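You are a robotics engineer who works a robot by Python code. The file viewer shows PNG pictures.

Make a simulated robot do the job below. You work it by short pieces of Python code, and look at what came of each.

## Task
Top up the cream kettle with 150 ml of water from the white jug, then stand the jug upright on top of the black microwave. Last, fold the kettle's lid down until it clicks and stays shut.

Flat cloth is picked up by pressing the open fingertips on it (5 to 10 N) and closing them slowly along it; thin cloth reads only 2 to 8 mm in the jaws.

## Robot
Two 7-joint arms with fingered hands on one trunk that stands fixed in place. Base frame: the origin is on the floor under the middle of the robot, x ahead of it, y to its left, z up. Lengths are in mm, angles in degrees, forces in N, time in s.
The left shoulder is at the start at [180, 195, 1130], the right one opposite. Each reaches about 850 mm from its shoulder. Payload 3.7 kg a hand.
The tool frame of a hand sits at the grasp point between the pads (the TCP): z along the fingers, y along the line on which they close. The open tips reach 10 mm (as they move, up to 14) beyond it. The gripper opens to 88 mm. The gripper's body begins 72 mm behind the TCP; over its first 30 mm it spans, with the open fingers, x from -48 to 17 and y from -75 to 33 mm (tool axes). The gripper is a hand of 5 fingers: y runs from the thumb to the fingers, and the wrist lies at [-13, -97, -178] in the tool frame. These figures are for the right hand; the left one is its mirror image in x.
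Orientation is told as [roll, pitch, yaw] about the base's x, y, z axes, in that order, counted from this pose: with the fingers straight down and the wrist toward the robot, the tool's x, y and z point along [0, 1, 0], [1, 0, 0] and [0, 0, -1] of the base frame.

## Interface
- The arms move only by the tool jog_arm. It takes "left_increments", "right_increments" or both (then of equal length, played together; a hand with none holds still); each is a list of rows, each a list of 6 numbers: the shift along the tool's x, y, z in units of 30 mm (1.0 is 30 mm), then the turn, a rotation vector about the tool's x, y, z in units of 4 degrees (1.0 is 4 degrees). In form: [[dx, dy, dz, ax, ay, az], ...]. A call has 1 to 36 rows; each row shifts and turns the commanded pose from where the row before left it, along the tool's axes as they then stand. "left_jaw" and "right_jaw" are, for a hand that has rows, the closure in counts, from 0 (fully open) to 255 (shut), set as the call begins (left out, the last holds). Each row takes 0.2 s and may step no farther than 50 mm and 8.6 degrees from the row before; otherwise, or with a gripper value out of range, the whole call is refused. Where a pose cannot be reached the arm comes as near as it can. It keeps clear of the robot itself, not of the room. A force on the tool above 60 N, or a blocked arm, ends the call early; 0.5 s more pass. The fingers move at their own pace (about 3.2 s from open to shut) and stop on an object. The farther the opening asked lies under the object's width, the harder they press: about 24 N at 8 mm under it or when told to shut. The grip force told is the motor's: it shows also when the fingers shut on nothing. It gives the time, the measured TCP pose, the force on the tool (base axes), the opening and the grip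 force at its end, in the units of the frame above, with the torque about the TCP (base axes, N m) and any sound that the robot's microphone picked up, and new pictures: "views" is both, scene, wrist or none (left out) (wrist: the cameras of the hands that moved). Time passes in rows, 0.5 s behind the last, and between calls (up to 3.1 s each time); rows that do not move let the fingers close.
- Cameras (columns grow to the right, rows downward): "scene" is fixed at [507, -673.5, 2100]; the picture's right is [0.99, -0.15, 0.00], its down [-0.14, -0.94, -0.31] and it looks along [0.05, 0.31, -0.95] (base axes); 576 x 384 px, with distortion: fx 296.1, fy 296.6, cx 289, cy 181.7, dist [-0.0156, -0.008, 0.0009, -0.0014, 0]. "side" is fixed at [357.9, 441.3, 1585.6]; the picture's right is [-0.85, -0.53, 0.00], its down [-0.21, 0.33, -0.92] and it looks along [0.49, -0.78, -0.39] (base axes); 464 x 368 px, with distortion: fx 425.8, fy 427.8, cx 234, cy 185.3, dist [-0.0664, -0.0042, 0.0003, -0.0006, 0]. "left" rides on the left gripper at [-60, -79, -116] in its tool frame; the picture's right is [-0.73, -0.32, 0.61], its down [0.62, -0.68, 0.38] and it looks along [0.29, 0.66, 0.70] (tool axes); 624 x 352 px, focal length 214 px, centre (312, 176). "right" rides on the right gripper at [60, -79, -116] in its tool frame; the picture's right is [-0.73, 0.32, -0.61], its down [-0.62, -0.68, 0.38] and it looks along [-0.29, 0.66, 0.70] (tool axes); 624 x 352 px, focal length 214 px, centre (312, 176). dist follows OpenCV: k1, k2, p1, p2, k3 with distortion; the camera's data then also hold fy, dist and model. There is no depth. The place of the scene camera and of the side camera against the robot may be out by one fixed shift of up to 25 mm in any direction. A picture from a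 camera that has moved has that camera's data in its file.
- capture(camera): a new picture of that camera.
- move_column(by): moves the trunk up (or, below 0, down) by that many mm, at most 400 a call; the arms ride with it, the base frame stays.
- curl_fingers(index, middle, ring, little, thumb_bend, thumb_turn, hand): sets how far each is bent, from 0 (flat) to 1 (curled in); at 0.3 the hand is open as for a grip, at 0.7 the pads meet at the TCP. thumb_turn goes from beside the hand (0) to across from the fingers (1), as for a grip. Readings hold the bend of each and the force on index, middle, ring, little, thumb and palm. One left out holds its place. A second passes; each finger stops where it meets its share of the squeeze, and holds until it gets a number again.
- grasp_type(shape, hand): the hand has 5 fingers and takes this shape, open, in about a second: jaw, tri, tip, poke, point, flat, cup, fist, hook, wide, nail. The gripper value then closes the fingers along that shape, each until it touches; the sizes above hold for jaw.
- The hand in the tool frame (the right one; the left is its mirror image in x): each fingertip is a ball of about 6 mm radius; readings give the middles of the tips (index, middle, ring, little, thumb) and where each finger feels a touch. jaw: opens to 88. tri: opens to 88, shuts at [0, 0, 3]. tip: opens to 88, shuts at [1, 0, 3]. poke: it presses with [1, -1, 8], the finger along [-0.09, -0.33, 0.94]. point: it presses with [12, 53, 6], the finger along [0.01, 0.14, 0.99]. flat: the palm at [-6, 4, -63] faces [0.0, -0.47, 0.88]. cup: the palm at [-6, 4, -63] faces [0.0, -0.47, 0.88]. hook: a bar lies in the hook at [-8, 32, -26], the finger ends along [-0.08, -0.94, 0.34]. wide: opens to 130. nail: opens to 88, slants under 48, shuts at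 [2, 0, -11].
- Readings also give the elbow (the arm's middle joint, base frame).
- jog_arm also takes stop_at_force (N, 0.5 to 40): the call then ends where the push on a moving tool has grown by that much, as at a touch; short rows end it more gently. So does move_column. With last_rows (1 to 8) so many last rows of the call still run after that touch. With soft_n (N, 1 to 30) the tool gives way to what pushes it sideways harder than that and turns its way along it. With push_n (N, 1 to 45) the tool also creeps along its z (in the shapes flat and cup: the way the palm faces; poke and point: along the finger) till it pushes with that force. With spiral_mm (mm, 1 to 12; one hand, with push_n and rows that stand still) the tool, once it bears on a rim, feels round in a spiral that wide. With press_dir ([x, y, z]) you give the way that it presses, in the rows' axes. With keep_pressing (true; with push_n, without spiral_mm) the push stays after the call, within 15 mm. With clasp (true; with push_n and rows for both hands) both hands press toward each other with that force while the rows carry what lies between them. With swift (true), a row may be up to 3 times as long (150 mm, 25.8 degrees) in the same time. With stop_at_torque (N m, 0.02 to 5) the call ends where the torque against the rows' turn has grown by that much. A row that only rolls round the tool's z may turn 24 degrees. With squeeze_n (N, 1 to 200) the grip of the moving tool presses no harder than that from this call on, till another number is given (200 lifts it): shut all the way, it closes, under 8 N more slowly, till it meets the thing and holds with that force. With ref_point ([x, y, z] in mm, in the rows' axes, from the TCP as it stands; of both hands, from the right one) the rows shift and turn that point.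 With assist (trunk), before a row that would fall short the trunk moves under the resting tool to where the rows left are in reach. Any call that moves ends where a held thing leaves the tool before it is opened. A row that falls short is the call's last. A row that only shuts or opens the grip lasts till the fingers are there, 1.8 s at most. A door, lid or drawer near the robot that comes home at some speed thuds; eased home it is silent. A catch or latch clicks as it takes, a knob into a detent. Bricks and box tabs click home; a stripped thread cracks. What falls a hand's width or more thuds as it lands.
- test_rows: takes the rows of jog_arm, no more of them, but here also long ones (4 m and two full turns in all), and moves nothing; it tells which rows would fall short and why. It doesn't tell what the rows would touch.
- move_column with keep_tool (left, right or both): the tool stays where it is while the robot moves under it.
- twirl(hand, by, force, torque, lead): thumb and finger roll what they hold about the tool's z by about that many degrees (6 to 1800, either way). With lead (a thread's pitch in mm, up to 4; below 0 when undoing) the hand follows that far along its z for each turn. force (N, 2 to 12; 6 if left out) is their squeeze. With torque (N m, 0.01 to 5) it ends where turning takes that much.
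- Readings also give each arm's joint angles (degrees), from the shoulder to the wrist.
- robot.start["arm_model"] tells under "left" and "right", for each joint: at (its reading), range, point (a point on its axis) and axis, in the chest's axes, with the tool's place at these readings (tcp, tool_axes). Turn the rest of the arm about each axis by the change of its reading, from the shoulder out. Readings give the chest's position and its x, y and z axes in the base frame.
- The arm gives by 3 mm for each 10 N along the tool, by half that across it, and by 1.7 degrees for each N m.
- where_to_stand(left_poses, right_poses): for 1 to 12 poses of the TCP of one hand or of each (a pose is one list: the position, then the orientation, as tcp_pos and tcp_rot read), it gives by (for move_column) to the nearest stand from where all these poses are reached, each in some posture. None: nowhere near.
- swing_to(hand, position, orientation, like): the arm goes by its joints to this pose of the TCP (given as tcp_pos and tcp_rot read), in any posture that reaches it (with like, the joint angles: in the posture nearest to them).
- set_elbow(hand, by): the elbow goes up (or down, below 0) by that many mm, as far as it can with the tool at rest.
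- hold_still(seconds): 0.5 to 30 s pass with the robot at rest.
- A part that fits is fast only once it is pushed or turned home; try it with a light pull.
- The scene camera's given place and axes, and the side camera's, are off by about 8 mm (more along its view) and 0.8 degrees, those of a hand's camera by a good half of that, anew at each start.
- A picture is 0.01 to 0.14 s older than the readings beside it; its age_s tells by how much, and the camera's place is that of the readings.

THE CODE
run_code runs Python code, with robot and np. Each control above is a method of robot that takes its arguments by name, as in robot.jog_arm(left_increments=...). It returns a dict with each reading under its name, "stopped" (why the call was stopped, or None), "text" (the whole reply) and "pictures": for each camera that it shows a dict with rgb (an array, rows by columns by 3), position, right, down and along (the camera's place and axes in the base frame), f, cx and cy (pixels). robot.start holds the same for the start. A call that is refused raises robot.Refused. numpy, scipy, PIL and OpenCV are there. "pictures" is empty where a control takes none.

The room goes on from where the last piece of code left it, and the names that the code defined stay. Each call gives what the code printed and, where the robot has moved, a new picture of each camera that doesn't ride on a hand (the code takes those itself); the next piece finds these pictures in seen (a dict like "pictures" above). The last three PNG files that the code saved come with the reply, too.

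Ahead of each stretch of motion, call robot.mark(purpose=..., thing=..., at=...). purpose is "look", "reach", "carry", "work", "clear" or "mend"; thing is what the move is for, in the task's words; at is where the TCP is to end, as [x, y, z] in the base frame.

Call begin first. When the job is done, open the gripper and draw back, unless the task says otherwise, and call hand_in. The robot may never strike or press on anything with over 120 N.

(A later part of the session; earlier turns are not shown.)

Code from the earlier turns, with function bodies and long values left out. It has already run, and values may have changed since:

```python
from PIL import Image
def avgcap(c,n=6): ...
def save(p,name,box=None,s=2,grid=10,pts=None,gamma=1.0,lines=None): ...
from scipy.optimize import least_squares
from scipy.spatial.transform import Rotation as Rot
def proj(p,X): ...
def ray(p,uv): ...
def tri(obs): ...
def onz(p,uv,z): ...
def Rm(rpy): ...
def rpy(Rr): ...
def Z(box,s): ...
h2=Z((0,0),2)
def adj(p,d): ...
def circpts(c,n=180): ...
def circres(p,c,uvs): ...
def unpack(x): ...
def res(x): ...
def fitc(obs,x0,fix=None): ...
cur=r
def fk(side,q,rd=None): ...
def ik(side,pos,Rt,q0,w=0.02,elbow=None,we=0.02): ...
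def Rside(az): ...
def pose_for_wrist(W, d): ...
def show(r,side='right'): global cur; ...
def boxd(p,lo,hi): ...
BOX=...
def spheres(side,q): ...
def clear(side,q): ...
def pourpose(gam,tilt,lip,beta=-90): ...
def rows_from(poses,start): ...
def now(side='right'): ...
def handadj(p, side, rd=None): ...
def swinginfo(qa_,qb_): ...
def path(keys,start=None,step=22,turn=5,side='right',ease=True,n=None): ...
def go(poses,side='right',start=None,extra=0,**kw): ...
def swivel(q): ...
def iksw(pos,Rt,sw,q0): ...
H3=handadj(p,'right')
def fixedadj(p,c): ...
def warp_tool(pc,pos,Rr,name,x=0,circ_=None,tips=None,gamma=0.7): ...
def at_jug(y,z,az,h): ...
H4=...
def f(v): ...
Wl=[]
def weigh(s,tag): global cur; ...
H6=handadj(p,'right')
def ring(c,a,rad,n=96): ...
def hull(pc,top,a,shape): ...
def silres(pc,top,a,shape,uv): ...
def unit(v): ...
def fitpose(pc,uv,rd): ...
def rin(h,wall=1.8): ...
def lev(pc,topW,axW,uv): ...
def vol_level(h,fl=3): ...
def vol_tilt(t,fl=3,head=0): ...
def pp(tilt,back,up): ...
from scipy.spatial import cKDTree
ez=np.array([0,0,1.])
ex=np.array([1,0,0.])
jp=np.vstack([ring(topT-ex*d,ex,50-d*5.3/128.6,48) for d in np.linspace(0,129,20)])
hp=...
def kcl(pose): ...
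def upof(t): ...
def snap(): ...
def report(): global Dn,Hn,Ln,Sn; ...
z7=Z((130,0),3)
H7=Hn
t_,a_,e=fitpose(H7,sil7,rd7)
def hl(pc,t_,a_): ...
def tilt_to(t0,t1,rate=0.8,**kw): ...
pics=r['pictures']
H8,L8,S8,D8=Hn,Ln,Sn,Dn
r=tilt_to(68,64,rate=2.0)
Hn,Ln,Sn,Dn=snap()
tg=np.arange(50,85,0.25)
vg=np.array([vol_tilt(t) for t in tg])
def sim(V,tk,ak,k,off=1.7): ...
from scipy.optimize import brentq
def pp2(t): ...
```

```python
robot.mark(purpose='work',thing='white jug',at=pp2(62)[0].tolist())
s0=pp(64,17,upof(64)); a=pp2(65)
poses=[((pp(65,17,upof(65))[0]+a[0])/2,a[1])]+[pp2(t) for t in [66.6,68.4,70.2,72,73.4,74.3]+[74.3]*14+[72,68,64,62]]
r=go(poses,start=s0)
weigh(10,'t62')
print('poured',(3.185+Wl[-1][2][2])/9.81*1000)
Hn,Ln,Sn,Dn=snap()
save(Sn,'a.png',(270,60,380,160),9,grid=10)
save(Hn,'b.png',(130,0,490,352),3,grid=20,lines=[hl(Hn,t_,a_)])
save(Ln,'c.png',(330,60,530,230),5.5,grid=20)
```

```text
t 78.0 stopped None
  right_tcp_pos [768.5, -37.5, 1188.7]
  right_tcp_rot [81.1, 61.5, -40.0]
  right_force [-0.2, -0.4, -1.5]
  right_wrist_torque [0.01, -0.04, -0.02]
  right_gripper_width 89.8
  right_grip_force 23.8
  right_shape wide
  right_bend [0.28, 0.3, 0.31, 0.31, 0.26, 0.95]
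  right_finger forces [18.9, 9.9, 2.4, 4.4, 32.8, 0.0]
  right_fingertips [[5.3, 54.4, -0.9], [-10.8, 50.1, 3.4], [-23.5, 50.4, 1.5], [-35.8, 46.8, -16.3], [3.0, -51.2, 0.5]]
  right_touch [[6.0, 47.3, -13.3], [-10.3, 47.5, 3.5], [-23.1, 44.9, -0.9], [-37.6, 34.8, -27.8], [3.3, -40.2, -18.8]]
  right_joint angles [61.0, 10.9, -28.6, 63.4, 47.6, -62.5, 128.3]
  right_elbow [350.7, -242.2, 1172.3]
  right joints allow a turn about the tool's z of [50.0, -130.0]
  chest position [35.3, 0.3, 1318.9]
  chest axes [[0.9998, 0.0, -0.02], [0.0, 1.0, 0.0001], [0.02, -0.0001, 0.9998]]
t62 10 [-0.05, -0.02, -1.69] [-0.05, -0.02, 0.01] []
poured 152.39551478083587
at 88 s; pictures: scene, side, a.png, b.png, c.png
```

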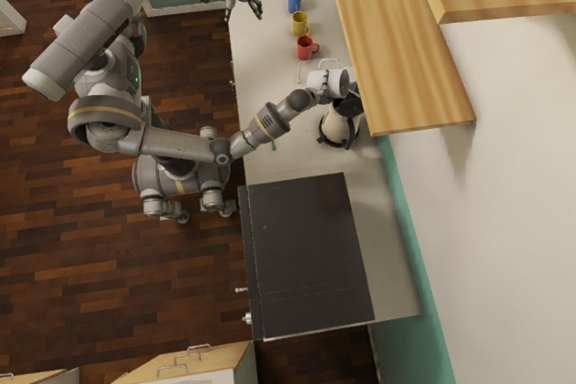

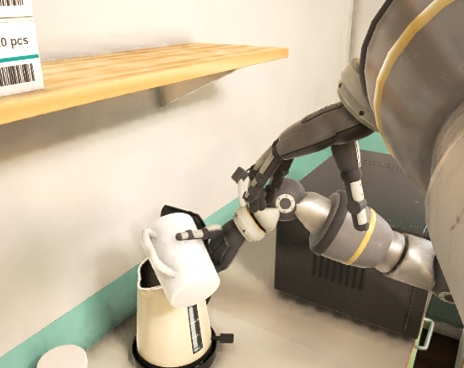

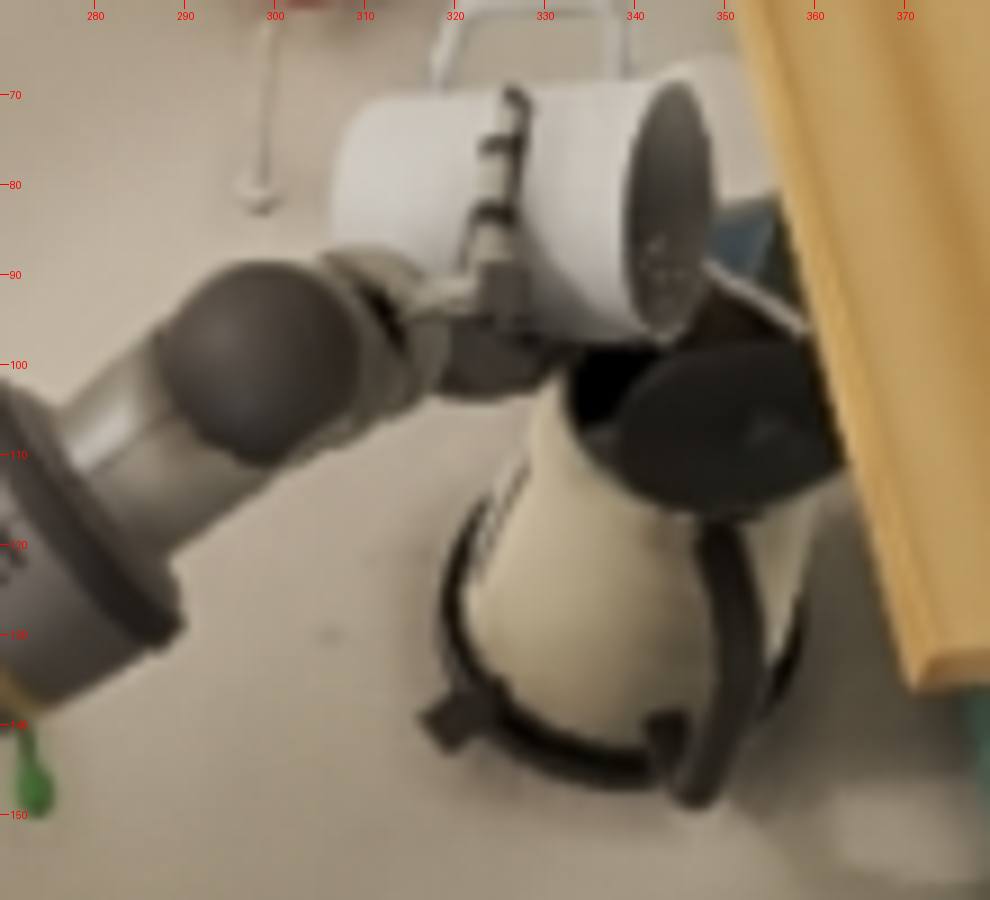

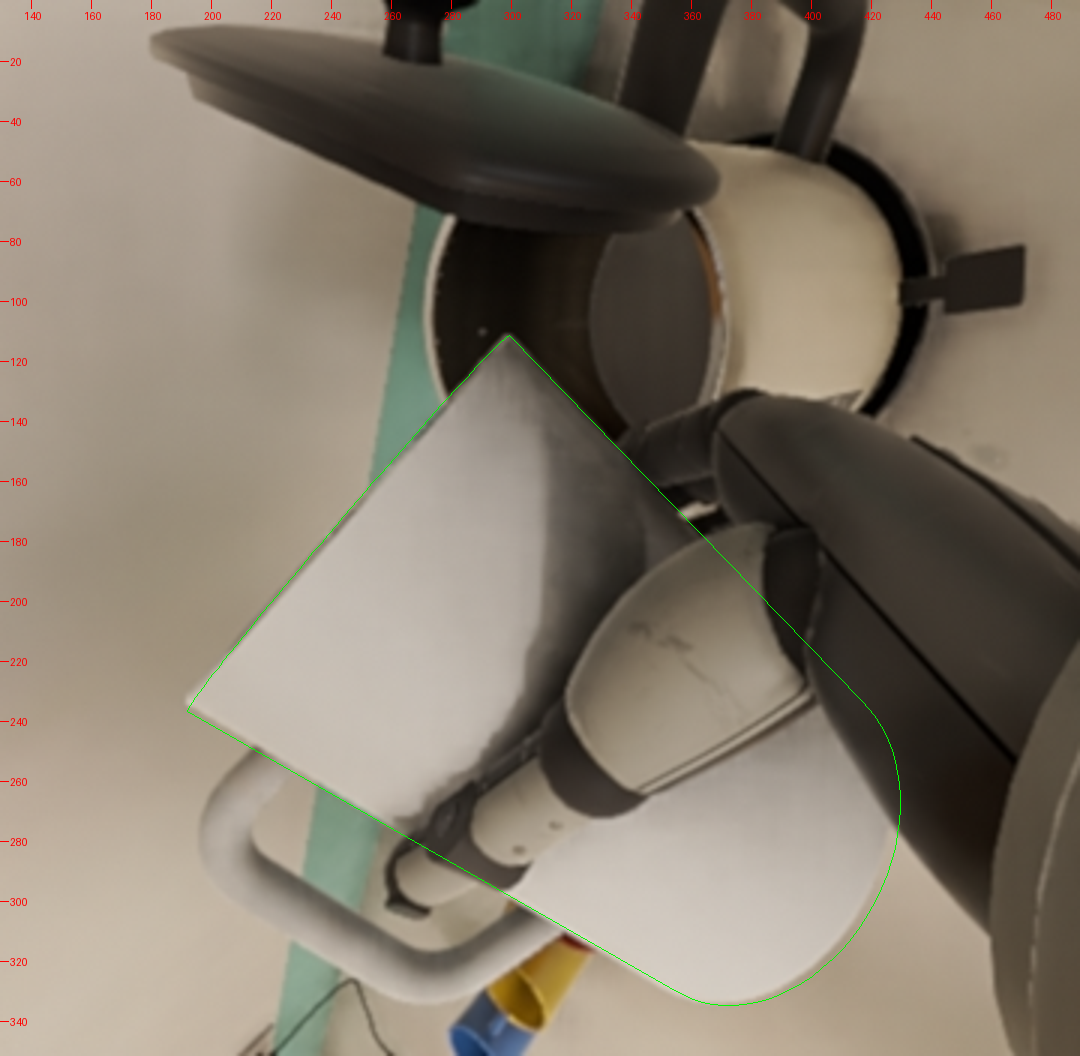

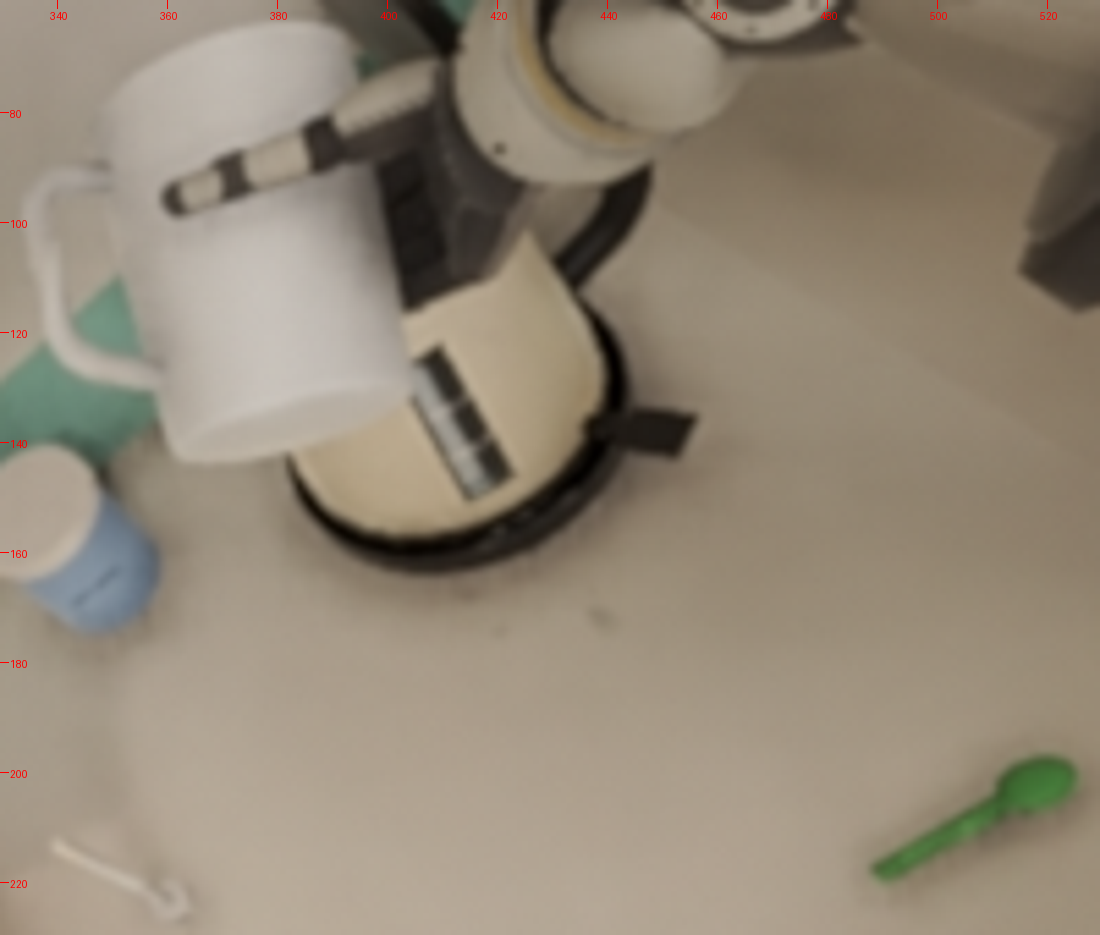

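```python
H9=Hn
def klev(pc,uv):
    s=least_squares(lambda x:circres(pc,np.array([835,-84,x[0],55+(1112-x[0])*0.11]),uv),[980.]); return s.x[0],np.std(s.fun)
l0=klev(H7,[z7(*q) for q in [(655,275),(630,320),(620,370),(628,420)]]); l1=klev(H9,[z7(*q) for q in [(604,245),(592,290),(590,330),(600,380),(620,420)]])
print(l0,l1,'ml',np.pi*(55+(1112-(l0[0]+l1[0])/2)*0.11)**2*(l1[0]-l0[0])/1000)
axT=unit([1,np.radians(1.7),np.radians(0.6)])
Rfix=Rot.align_vectors([ex],[axT])[0].as_matrix()
def Rup(az): return Rside(az)@Rfix
PL=np.array([520,-478,1170+77.5])
keys=[pp(48,22,72),pp(28,65,115),pp(8,105,175),(np.array([655,-150,1275.]),Rup(45)),(np.array([580,-320,1292.]),Rup(30)),(np.array([528,-455,1288.]),Rup(20)),(PL+[0,0,14],Rup(20))]
poses=path(keys,step=24,turn=6,n=36); print(len(poses),max(np.linalg.norm(r_[:3])*30 for r_ in rows_from(poses,now())),max(np.linalg.norm(r_[3:])*4 for r_ in rows_from(poses,now())))
print([kcl(q) for q in poses[:18]])
print([int(boxd(np.vstack([jp,hp])@R_.T+p_,*BOX['mw']).min()) for p_,R_ in poses[18:]])
qn=np.array(cur['right_joint angles']); print(swivel(qn))
for sw in (10,40,70):
    o=[iksw(*k,sw,qn)[0] for k in keys[3:]]; print(sw,[(clear('right',q)['mw'],q[4:].round().tolist()) for q in o])
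print(robot.test_rows(right_increments=rows_from(poses,now()))['text'].split('\n')[0][:300])
print(robot.test_rows(right_increments=rows_from(keys+[(PL-[0,0,5],Rup(20)),(PL-Rup(20)[:,2]*70+[0,0,20],Rup(20))],now()))['text'].split('\n')[0][:300])
```

```text
(np.float64(964.8163516109837), np.float64(0.6702007259029242)) (np.float64(980.0406445409451), np.float64(0.6794407701220082)) ml 236.72852000991406
36 34.51930533994827 6.068556538985149
[(11, 19), (12, 19), (14, 20), (16, 22), (19, 25), (25, 31), (33, 38), (43, 47), (50, 54), (61, 64), (75, 76), (83, 84), (88, 85), (89, 76), (90, 66), (95, 63), (104, 64), (116, 70)]
[136, 117, 101, 87, 68, 53, 44, 42, 41, 41, 40, 39, 39, 38, 37, 30, 20, 11]
29.89648521752873
10 [(95, [11.0, -48.0, 92.0]), (35, [16.0, -56.0, 90.0]), (55, [26.0, -55.0, 84.0]), (32, [32.0, -50.0, 79.0])]
40 [(39, [2.0, -45.0, 127.0]), (38, [8.0, -50.0, 124.0]), (59, [17.0, -44.0, 118.0]), (32, [20.0, -38.0, 113.0])]
70 [(25, [-8.0, -46.0, 163.0]), (52, [-4.0, -49.0, 160.0]), (59, [-0.0, -40.0, 158.0]), (32, [-4.0, -34.0, 159.0])]
every row is in reach
every row is in reach
at 88 s; pictures: scene, side
```

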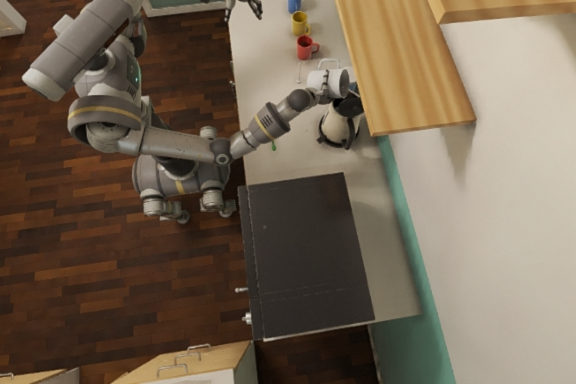

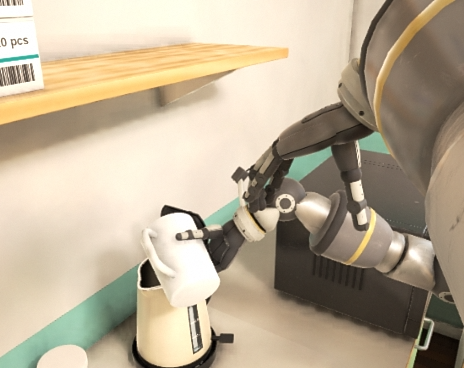

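```python
from scipy.ndimage import map_coordinates, gaussian_filter1d
def wallprof(pc,az):
    zs_=np.arange(930,1135,0.5); rr_=55+(1112-zs_)*0.11; a=np.radians(az)
    uv=proj(pc,np.stack([835+rr_*np.cos(a),-84+rr_*np.sin(a),zs_],-1))
    return zs_,map_coordinates(pc['rgb'][...,2],[uv[:,1],uv[:,0]],order=3),uv
for nm,pc in (('before',H7),('mid',H8),('after',H9)):
    o=[]
    for az in range(-20,41,10):
        zs_,v,uv=wallprof(pc,az); g=np.gradient(gaussian_filter1d(v,3))
        m=(zs_>940)&(zs_<1010); m2=zs_>1095
        o.append((zs_[m][g[m].argmin()],zs_[m2][g[m2].argmax()]))
    print(nm,np.array(o).T.tolist(),'mm/px',0.5/np.linalg.norm(uv[80]-uv[81]),0.5/np.linalg.norm(uv[360]-uv[361]))
```

```text
before [[967.0, 967.0, 966.5, 967.5, 967.0, 967.5, 968.5], [1112.0, 1112.5, 1113.0, 1112.5, 1112.5, 1112.0, 1113.5]] mm/px 3.7186763401188103 1.7883122030308323
mid [[967.0, 1005.5, 978.5, 977.5, 978.0, 977.0, 977.5], [1104.0, 1114.5, 1113.5, 1114.0, 1114.0, 1114.5, 1114.5]] mm/px 3.8669871799432465 1.7506642372236572
after [[940.5, 979.5, 977.5, 978.5, 979.0, 978.0, 978.5], [1112.5, 1112.5, 1113.0, 1113.0, 1113.0, 1113.0, 1113.5]] mm/px 3.9925084330752303 1.8405318779626996
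at 88 s; pictures: none, as the robot has not moved
```

```python
robot.mark(purpose='carry',thing='white jug',at=PL.tolist())
r=go(poses)
Hn,Ln,Sn,Dn=snap()
save(Hn,'a.png',(185,95,445,345),4,grid=20,lines=[hl(Hn,t_,a_)])
save(Sn,'b.png',(120,110,380,300),4,grid=20)
save(Hn,'c.png',None,2,grid=50)
print(clear('right',np.array(cur['right_joint angles'])))
```

```text
t 95.6 stopped None
  right_tcp_pos [519.2, -474.5, 1262.4]
  right_tcp_rot [90.7, -2.1, -70.0]
  right_force [-0.4, -0.3, -0.8]
  right_wrist_torque [0.0, 0.02, 0.0]
  right_gripper_width 89.0
  right_grip_force 24.1
  right_shape wide
  right_bend [0.26, 0.3, 0.31, 0.32, 0.26, 0.95]
  right_finger forces [20.2, 9.3, 2.3, 4.0, 34.6, 0.0]
  right_fingertips [[4.9, 55.3, -0.7], [-10.8, 50.1, 3.4], [-23.6, 48.9, 1.6], [-35.8, 46.8, -16.3], [3.0, -51.2, 0.5]]
  right_touch [[6.3, 45.0, -15.4], [-9.6, 47.1, 3.7], [-23.2, 44.7, -1.7], [-37.7, 35.4, -27.6], [2.8, -41.1, -19.0]]
  right_joint angles [-15.5, 55.1, 28.1, 120.3, 6.0, -34.1, 140.1]
  right_elbow [32.4, -476.7, 1140.2]
  right joints allow a turn about the tool's z of [160.0, -360.0]
  chest position [35.2, 0.2, 1319.1]
  chest axes [[0.9998, 0.0, -0.0197], [0.0, 1.0, 0.0001], [0.0197, -0.0001, 0.9998]]
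{'mw': 32, 'counter': 293, 'shelf': 317}
at 96 s; pictures: scene, side, a.png, b.png, c.png
```

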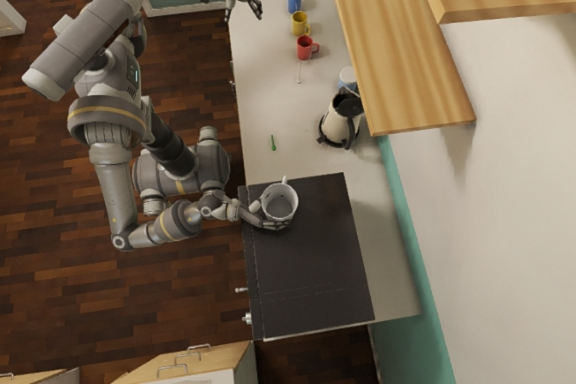

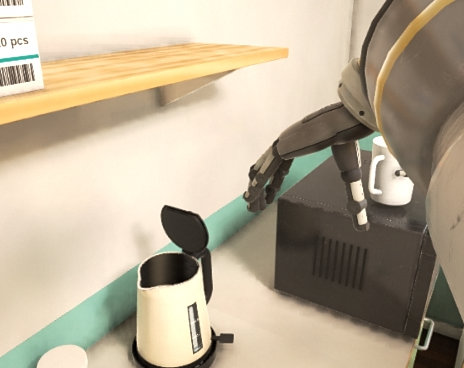

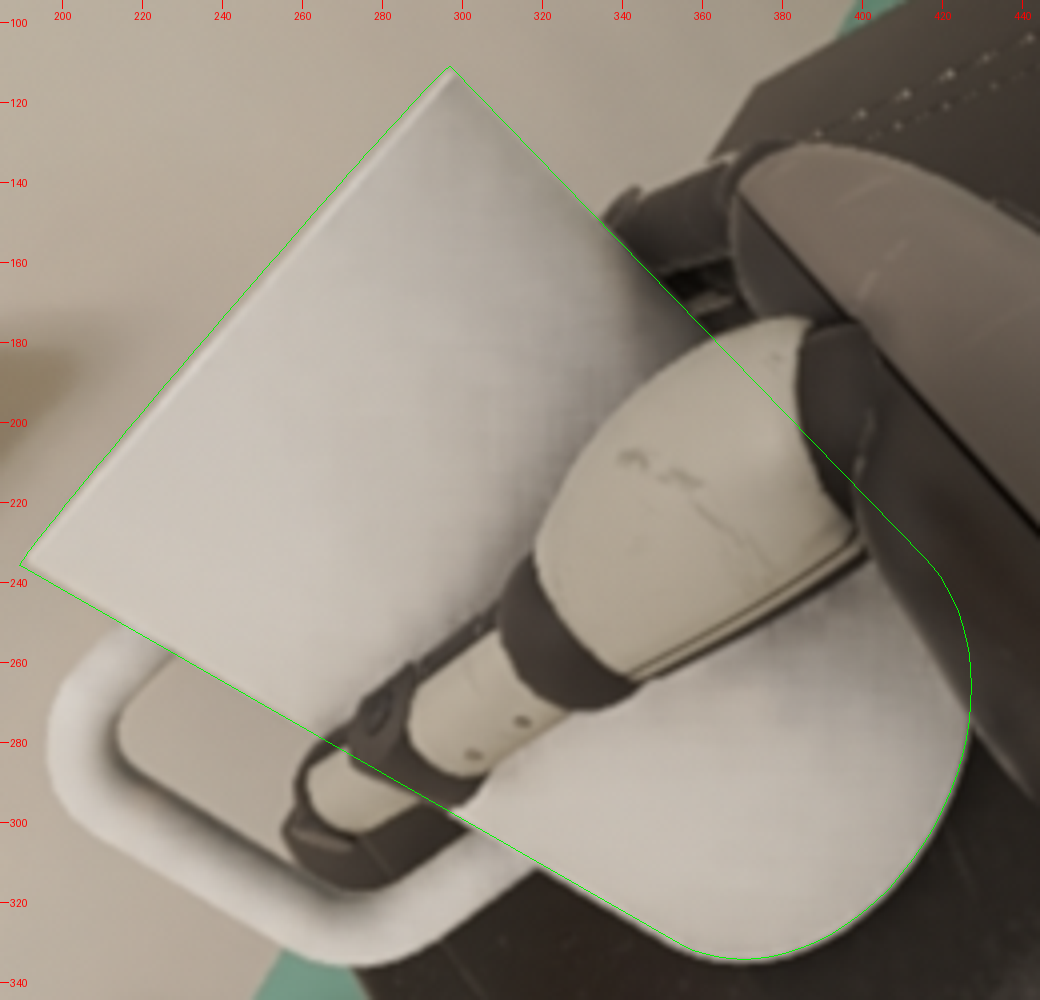

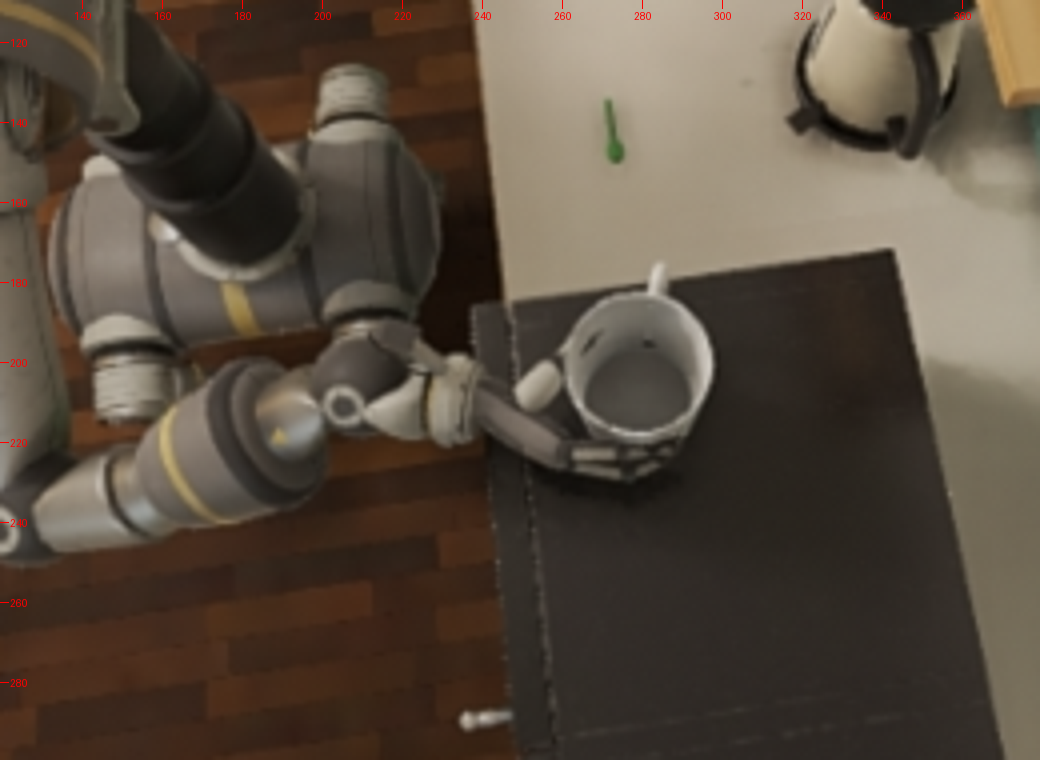

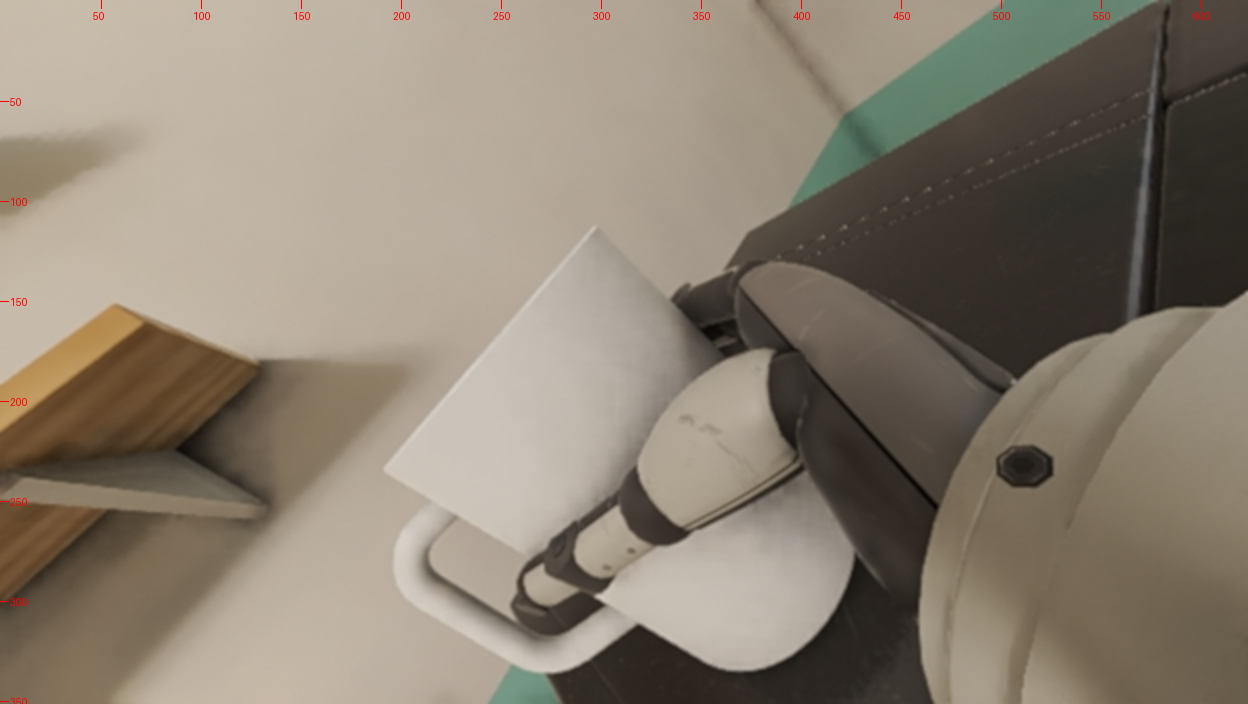

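```python
p0,R0c=now()
r=go([(p0-[0,0,d],R0c) for d in [3,6,8.5,10.5,12,13.5,15,16.5,18,19.5,21,22.5,24]],stop_at_force=3.5)
weigh(0.6,'down')
```

```text
t 97.9 stopped stopped in row 9 (right hand): the force on the tool changed by as much as was asked; the commanded pose now lies on the row's line, as far along as the tool got
  right_tcp_pos [518.2, -476.7, 1249.2]
  right_tcp_rot [90.8, -2.1, -70.0]
  right_force [0.2, 0.6, 0.7]
  right_wrist_torque [-0.09, -0.09, 0.02]
  right_gripper_width 89.5
  right_grip_force 23.8
  right_shape wide
  right_bend [0.27, 0.3, 0.31, 0.32, 0.26, 0.95]
  right_finger forces [21.5, 9.3, 2.5, 3.8, 35.4, 0.0]
  right_fingertips [[5.7, 53.9, 0.7], [-10.8, 50.1, 3.4], [-22.7, 49.7, 0.8], [-36.5, 46.7, -15.1], [3.0, -51.2, 0.5]]
  right_touch [[6.2, 44.4, -14.1], [-9.5, 45.5, 4.6], [-23.6, 44.7, -1.1], [-37.3, 34.8, -28.0], [3.7, -40.7, -19.6]]
  right_joint angles [-15.3, 53.0, 27.2, 119.4, 4.6, -32.4, 139.2]
  right_elbow [28.5, -467.8, 1131.5]
  right joints allow a turn about the tool's z of [160.0, -360.0]
  chest position [35.0, 0.5, 1319.1]
  chest axes [[0.9998, 0.0, -0.0195], [0.0, 1.0, -0.0001], [0.0195, 0.0001, 0.9998]]
down 0.6 [0.12, 0.13, 0.36] [-0.04, -0.05, 0.01] []
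at 99 s; pictures: scene, side
```

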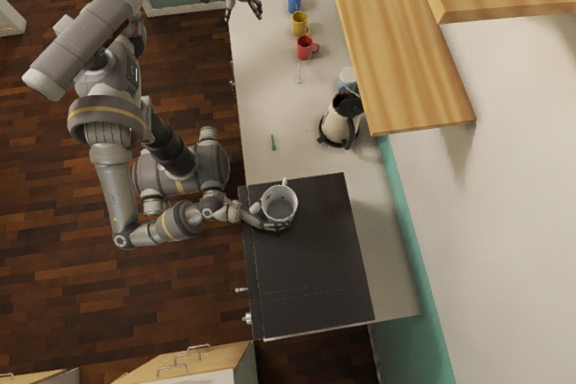

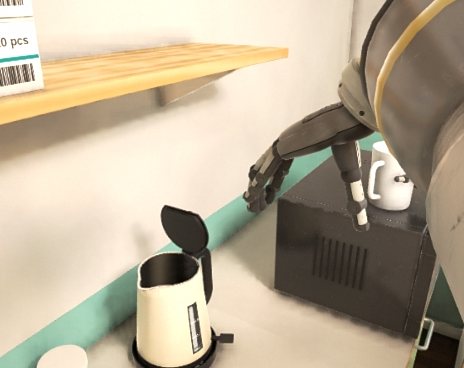

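```python
p0,R0c=now(); zt=R0c[:,2]
kk=[(p0-zt*34+[0,0,18],R0c),(p0-zt*46+[0,0,90],R0c),(np.array([490,-440,1378.]),Rside(24)),(np.array([570,-300,1350.]),Rot.from_euler('x',-15,degrees=True).as_matrix()@Rside(36))]
poses=path(kk,step=18); print(len(poses)); tr=robot.test_rows(right_increments=rows_from(poses,now()))['text'].split('\n')[0]; print(tr)
if tr.startswith('every'):
    robot.mark(purpose='clear',thing='white jug',at=kk[-1][0].tolist())
    r=robot.jog_arm(right_increments=[[0]*6],right_jaw=0); show(r)
    if r['right_gripper_width']>122:
        r=go(path(kk,step=18))
        Hn,Ln,Sn,Dn=snap()
        save(Sn,'a.png',(230,160,330,250),10,grid=10)
        save(Hn,'b.png',None,2,grid=50)
        save(H6,'c.png',(275,35,385,150),9,grid=10,gamma=0.7)
```

```text
25
every row is in reach
t 100.2 stopped None
  right_tcp_pos [518.3, -476.7, 1249.2]
  right_tcp_rot [90.8, -2.1, -70.0]
  right_force [0.9, -0.4, 0.1]
  right_mean force [-0.28, -0.1, -0.04]
  right_wrist_torque [0.0, 0.01, 0.01]
  right_gripper_width 129.9
  right_grip_force 0.0
  right_shape wide
  right_bend [0.13, 0.15, 0.12, 0.03, 0.0, 1.0]
  right_finger forces [0.0, 0.0, 0.0, 0.0, 0.0, 0.0]
  right_fingertips [[5.2, 72.1, -12.1], [-8.3, 70.8, -11.0], [-23.7, 71.0, -14.6], [-37.3, 63.3, -29.3], [-0.5, -71.2, -12.7]]
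  right_joint angles [-15.4, 53.1, 27.2, 119.4, 4.8, -32.5, 139.3]
  right_elbow [28.6, -470.8, 1129.6]
  right joints allow a turn about the tool's z of [160.0, -360.0]
  chest position [35.1, 0.4, 1319.1]
  chest axes [[0.9998, 0.0, -0.0196], [0.0, 1.0, 0.0], [0.0196, 0.0, 0.9998]]
t 105.7 stopped None
  right_tcp_pos [571.7, -300.1, 1349.3]
  right_tcp_rot [81.0, -11.9, -53.2]
  right_force [-0.5, -0.3, -0.3]
  right_wrist_torque [-0.01, 0.01, -0.04]
  right_gripper_width 130.0
  right_grip_force 0.0
  right_shape wide
  right_bend [0.12, 0.15, 0.12, 0.0, 0.0, 1.0]
  right_finger forces [0.0, 0.1, 0.0, 0.0, 0.0, 0.1]
  right_fingertips [[5.2, 72.1, -12.1], [-8.3, 70.8, -11.0], [-23.7, 71.0, -14.6], [-38.5, 66.0, -32.3], [-0.5, -71.2, -12.7]]
  right_joint angles [-39.2, 101.6, 40.8, 126.2, 1.6, -44.8, 172.7]
  right_elbow [130.0, -519.2, 1368.2]
  right joints allow a turn about the tool's z of [150.0, -30.0]
  chest position [35.0, -1.3, 1319.5]
  chest axes [[0.9998, 0.0, -0.0204], [0.0, 1.0, 0.0001], [0.0204, -0.0001, 0.9998]]
at 106 s; pictures: scene, side, a.png, b.png, c.png
```

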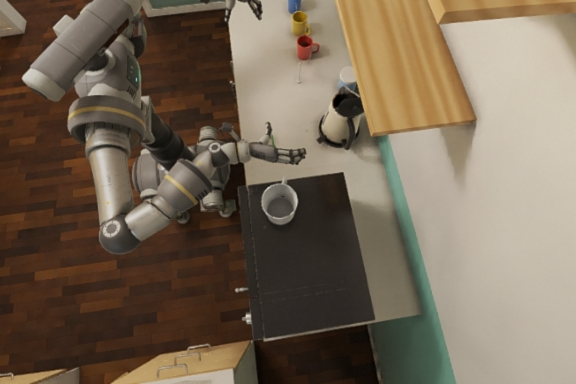

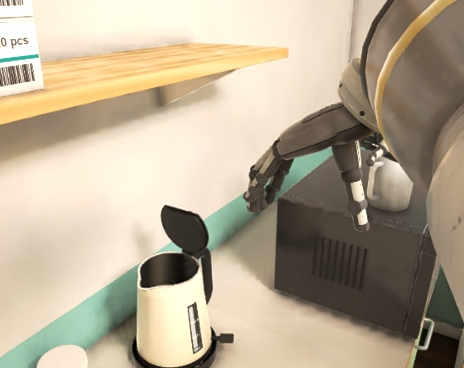

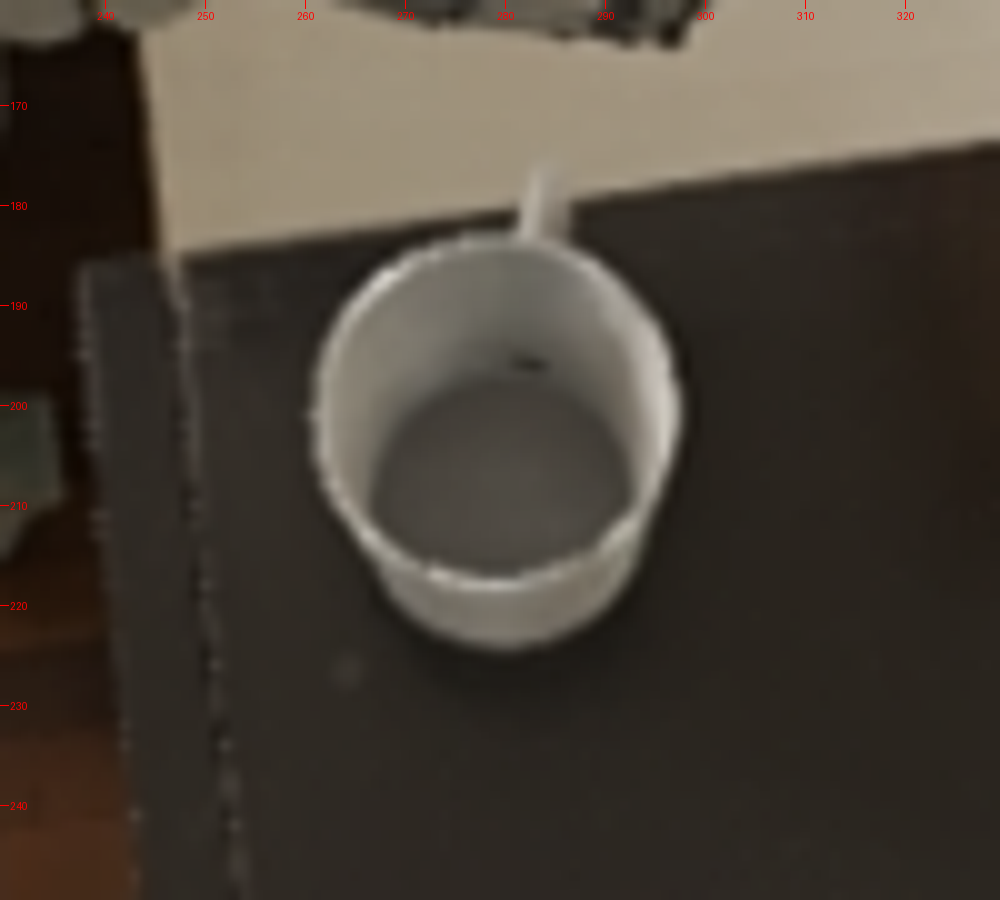

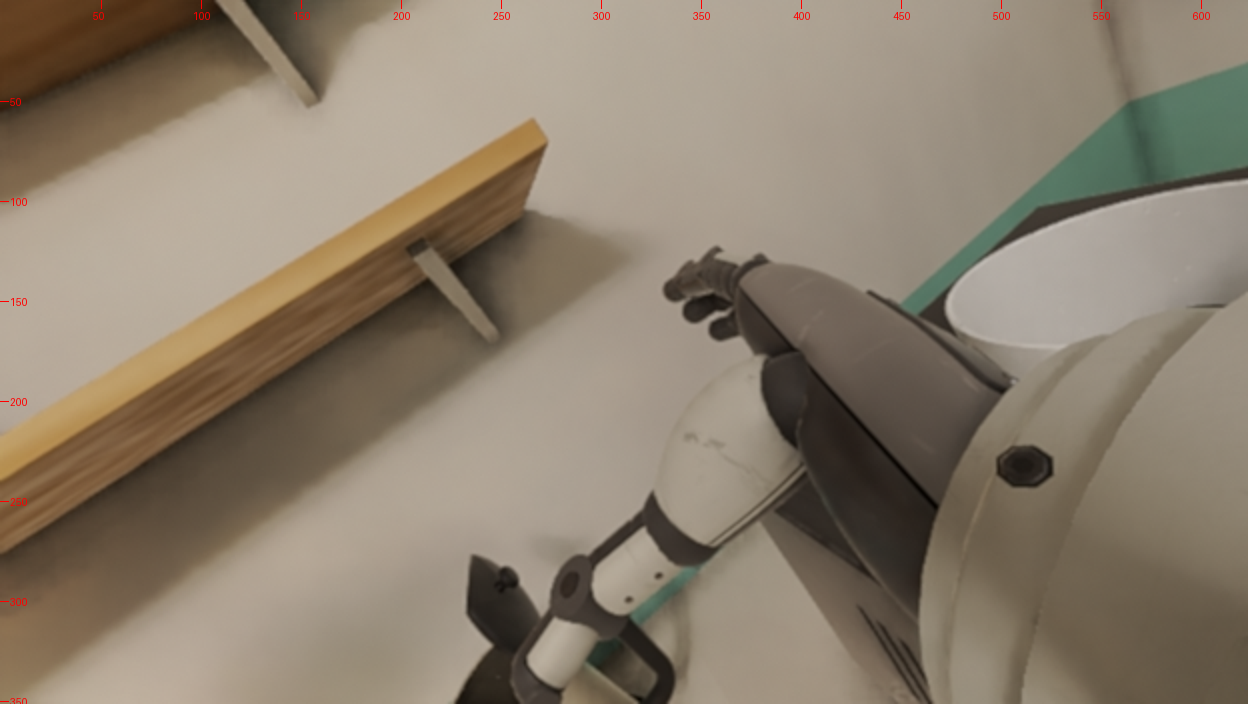

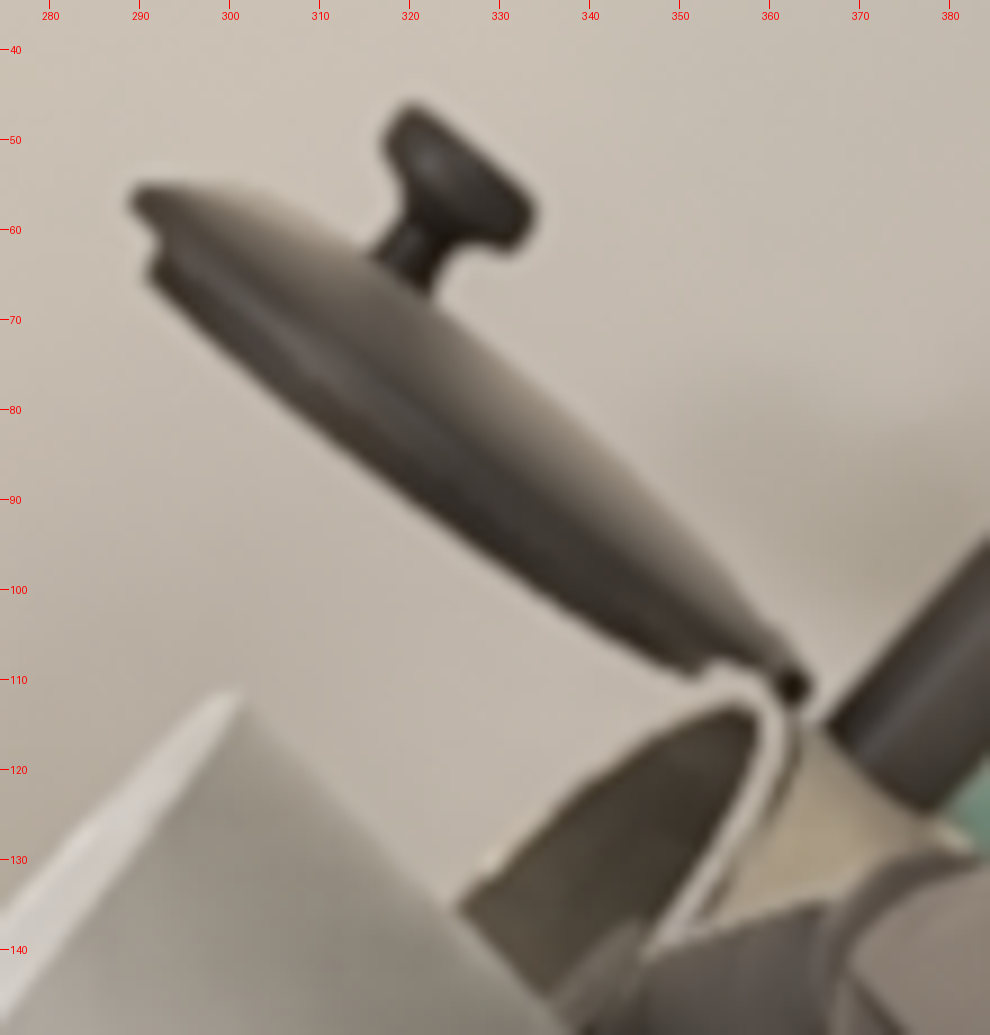

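```python
zc=Z((275,35),9)
def onx(p,uv,x):
    d=ray(p,uv); return p['position']+d*(x-p['position'][0])/d[0]
print(H6['position'])
LP={n:onx(H6,zc(*q),x) for n,q,x in (('hinge',(793,687),833),('knobA',(412,102),833),('knobB',(537,203),833),('stem',(400,275),833),('top1',(260,190),833),('top2',(540,390),833),('top3',(660,515),833),('edge',(130,200),794),('plug',(146,275),798),('plug2',(693,680),833))}
HG=LP['hinge']; u_=LP['plug']-LP['plug2']; ang=np.degrees(np.arctan2(u_[2],u_[1])); print('angle',ang)
for n,v in LP.items():
    d=v-HG; a=np.radians(ang); print(n,v,'along %.1f above %.1f'%(d[1]*np.cos(a)+d[2]*np.sin(a),-d[1]*np.sin(a)+d[2]*np.cos(a)))
print(tri([(H6,np.array(zc(793,687))),(H3,np.array(Z((85,155),7)(640,348))),(H4,np.array(h2(330,324)))]))
robot.mark(purpose='reach',thing="kettle's lid",at=[806,-160,1198])
r=robot.grasp_type(shape='poke',hand='right'); show(r)
Hn,Ln,Sn,Dn=snap(); save(Hn,'a.png',(230,100,450,330),4.5,grid=20,gamma=0.7); save(Sn,'b.png',(225,110,325,190),10,grid=20,gamma=0.7)
```

```text
[ 549.58 -156.21 1188.54]
angle 83.59934101470618
hinge [ 833.   -142.27 1112.63] along 0.0 above 0.0
knobA [ 833.   -156.63 1202.05] along 87.3 above 24.2
knobB [ 833.   -159.56 1182.56] along 67.6 above 25.0
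stem [ 833.   -141.63 1189.71] along 76.7 above 8.0
top1 [ 833.   -136.32 1209.68] along 97.1 above 4.9
top2 [ 833.   -144.57 1166.53] along 53.3 above 8.3
top3 [ 833.   -144.91 1143.32] along 30.2 above 6.0
edge [ 794.   -128.36 1216.83] along 105.1 above -2.2
plug [ 798.   -123.35 1211.05] along 99.9 above -7.8
plug2 [ 833.   -133.17 1123.54] along 11.9 above -7.8
(array([ 835.2, -144. , 1112.9]), [[0.7, -1.5], [-0.4, 0.8], [0.1, 0.4]])
t 107.3 stopped None
  right_tcp_pos [572.5, -300.9, 1349.0]
  right_tcp_rot [81.0, -11.9, -53.1]
  right_force [-0.4, -0.4, -0.3]
  right_wrist_torque [-0.01, 0.03, 0.01]
  right_gripper_width 0.1
  right_grip_force 0.1
  right_shape poke
  right_bend [0.68, 0.92, 0.91, 0.91, 1.0, 0.92]
  right_finger forces [0.1, 0.0, 0.0, 0.0, 0.0, 0.0]
  right_fingertips [[1.3, 3.6, 4.7], [-8.0, -2.3, -38.3], [-21.3, -6.3, -41.2], [-32.9, -7.1, -46.4], [9.5, 0.6, -31.2]]
  right_joint angles [-38.9, 101.5, 40.7, 126.3, 1.9, -44.8, 172.6]
  right_elbow [130.0, -519.2, 1368.2]
  chest position [35.3, -1.1, 1319.4]
  chest axes [[0.9998, 0.0, -0.0207], [0.0, 1.0, 0.0], [0.0207, 0.0, 0.9998]]
at 107 s; pictures: scene, side, a.png, b.png
```

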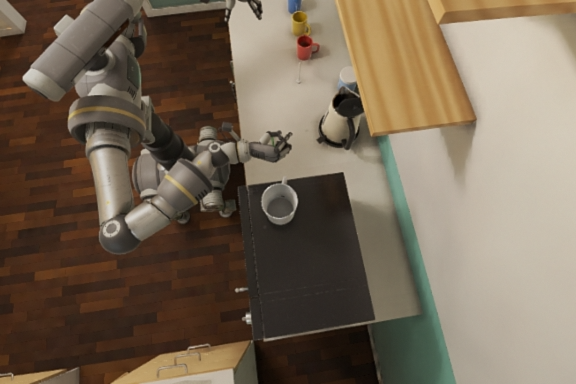

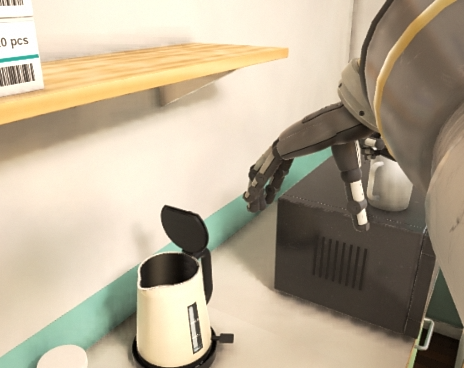

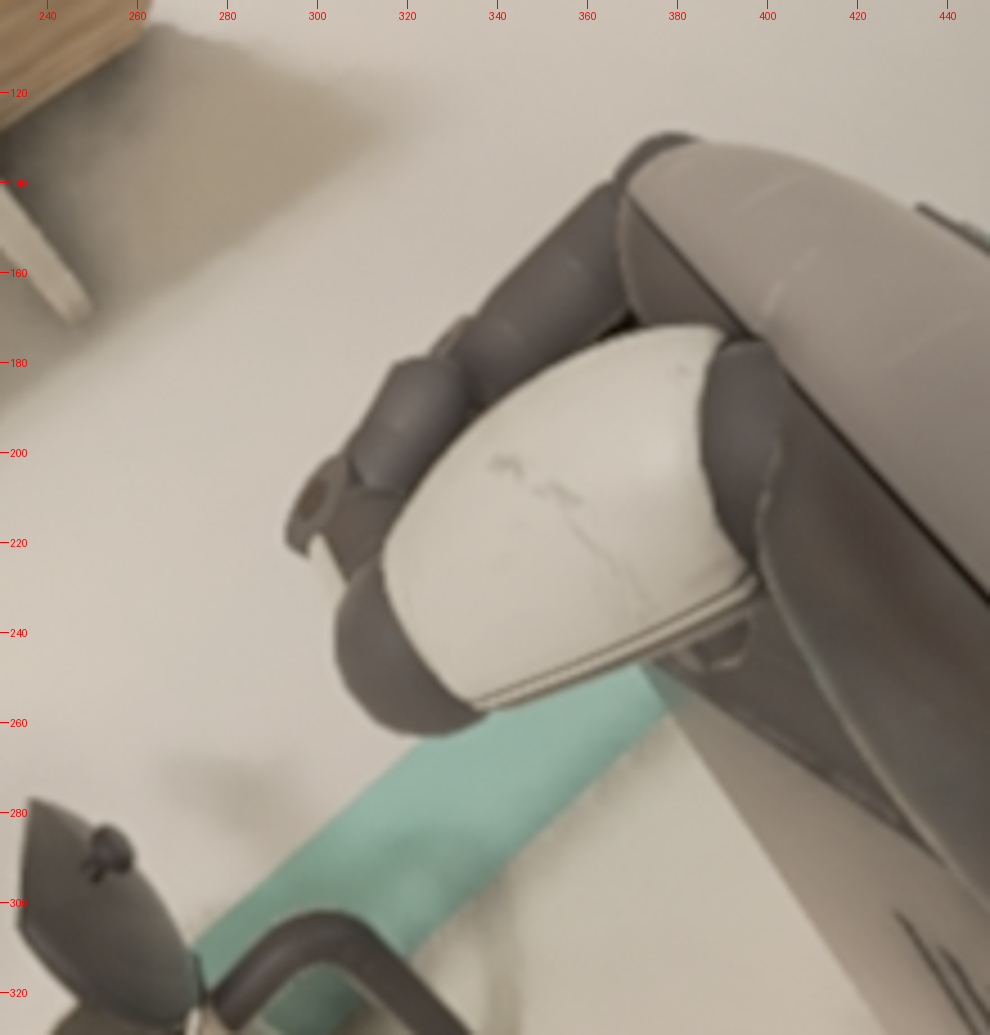

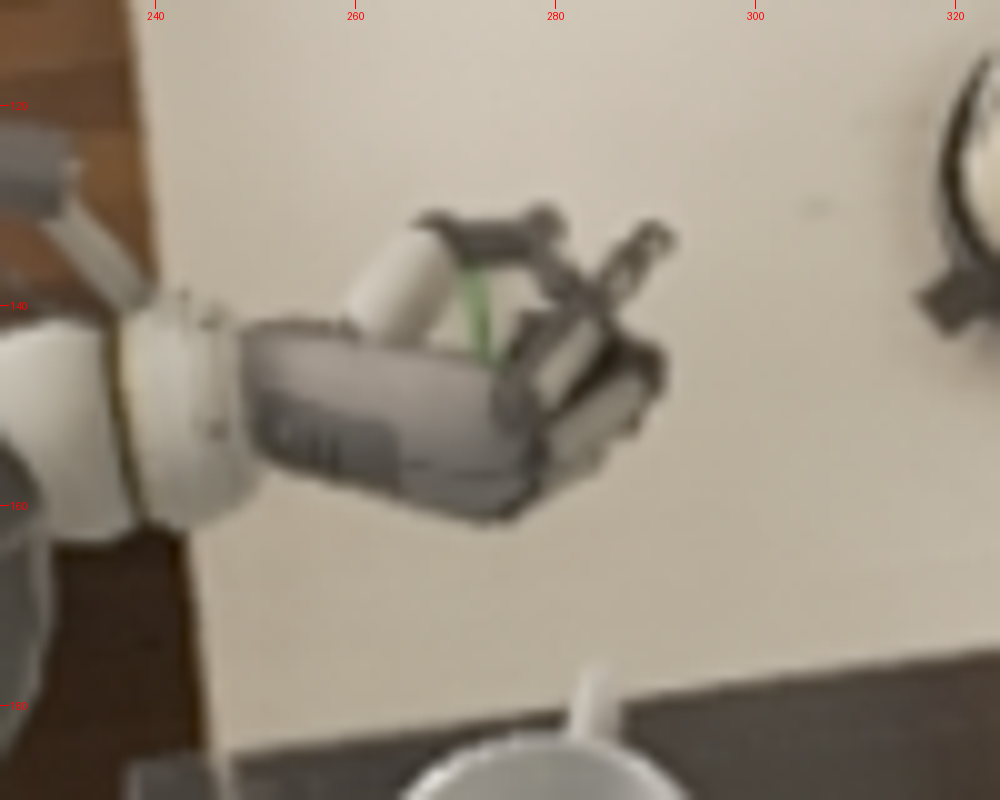

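```python
HG=np.array([834,-143,1113.3]); tipT=np.array([1.3,3.0,4.5])
def lidpose(th,above=13.5,along=80,dx=-27):
    a=np.radians(th); U=np.array([0,np.cos(a),np.sin(a)]); N=np.array([0,-np.sin(a),np.cos(a)])
    f_=np.clip(1-th/82,0,1); Rr=Rot.from_euler('x',-(48+38*f_),degrees=True).as_matrix()@Rside(61+8*f_)
    return HG+[dx,0,0]+U*along+N*above-Rr@tipT,Rr
jr_=fitc(dict(scene=[Z((230,160),10)(*q) for q in [(315,420),(345,310),(420,250),(500,235),(600,275),(678,410),(640,515),(500,586),(400,560),(340,500)]]),[521,-479,1299,48.7],fix=[2]); print('jug',jr_)
jc=jr_[0][:3]; hd=np.array([np.cos(np.radians(72)),np.sin(np.radians(72)),0])
TJ=cKDTree(np.vstack([ring(jc-[0,0,d],ez,50) for d in range(0,130,8)]+[[jc+hd*rr_-[0,0,d] for rr_ in (60,75,86) for d in range(22,110,8)]]))
def jcl(q): c,rad=spheres('right',q); return int((TJ.query(c)[0]-rad).min())
pre=lidpose(82,above=30)
app=path([(np.array([735,-215,1262.]),Rot.from_euler('x',-42,degrees=True).as_matrix()@Rside(52)),pre],step=20)
arc=[lidpose(t) for t in (82,60,40,20,0,-5)]
qn=np.array(cur['right_joint angles']); print(swivel(qn),len(app))
for sw in (50,75,100,125):
    o=[iksw(*k,sw,qn) for k in app[::3]+[pre]+arc]; print(sw,[jcl(q) for q,e in o],min(clear('right',q)['mw'] for q,e in o),min(clear('right',q)['shelf'] for q,e in o),o[-1][0].round(),round(max(e for q,e in o),1))
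print(robot.test_rows(right_increments=rows_from(app+arc,now()))['text'])
```

```text
jug (array([ 519.84, -471.49, 1299.  ,   50.07]), np.float64(0.24014277427661773))
97.54815661688802 21
50 [45, 48, 54, 55, 42, 46, 55, 60, 72, 100, 126, 150, 172, 174] -1 126 [-110.  172.  129.   49.   20.  -50.   42.] 0.0
75 [45, 48, 54, 49, 39, 37, 45, 49, 60, 86, 110, 132, 154, 155] 34 126 [-101.  168.  104.   49.   33.  -45.   55.] 0.0
100 [45, 48, 54, 52, 42, 40, 44, 48, 58, 86, 111, 129, 150, 152] 84 126 [-91. 167.  79.  49.  47. -38.  67.] 0.0
125 [45, 48, 54, 60, 51, 52, 57, 61, 72, 104, 131, 153, 171, 171] 104 126 [-81. 171.  54.  49.  59. -29.  79.] 0.0
right hand would fall short: row 17, 18, 19, 20, 21, 22, 23, 24, 25, 26, 27 (row 17: joint 1, 7 at its end (1 is at the shoulder); short by 17.0 mm and 1.0 degrees; another posture of the arm reaches the last pose; with assist the robot looks for a place from which the rows are in reach)
right fingertips at the last pose, as now bent (base frame): [[807.0, -62.0, 1121.0], [786.0, -73.0, 1157.0], [782.0, -86.0, 1159.0], [779.0, -99.0, 1162.0], [792.0, -55.0, 1154.0]]
at 107 s; pictures: scene, side
```

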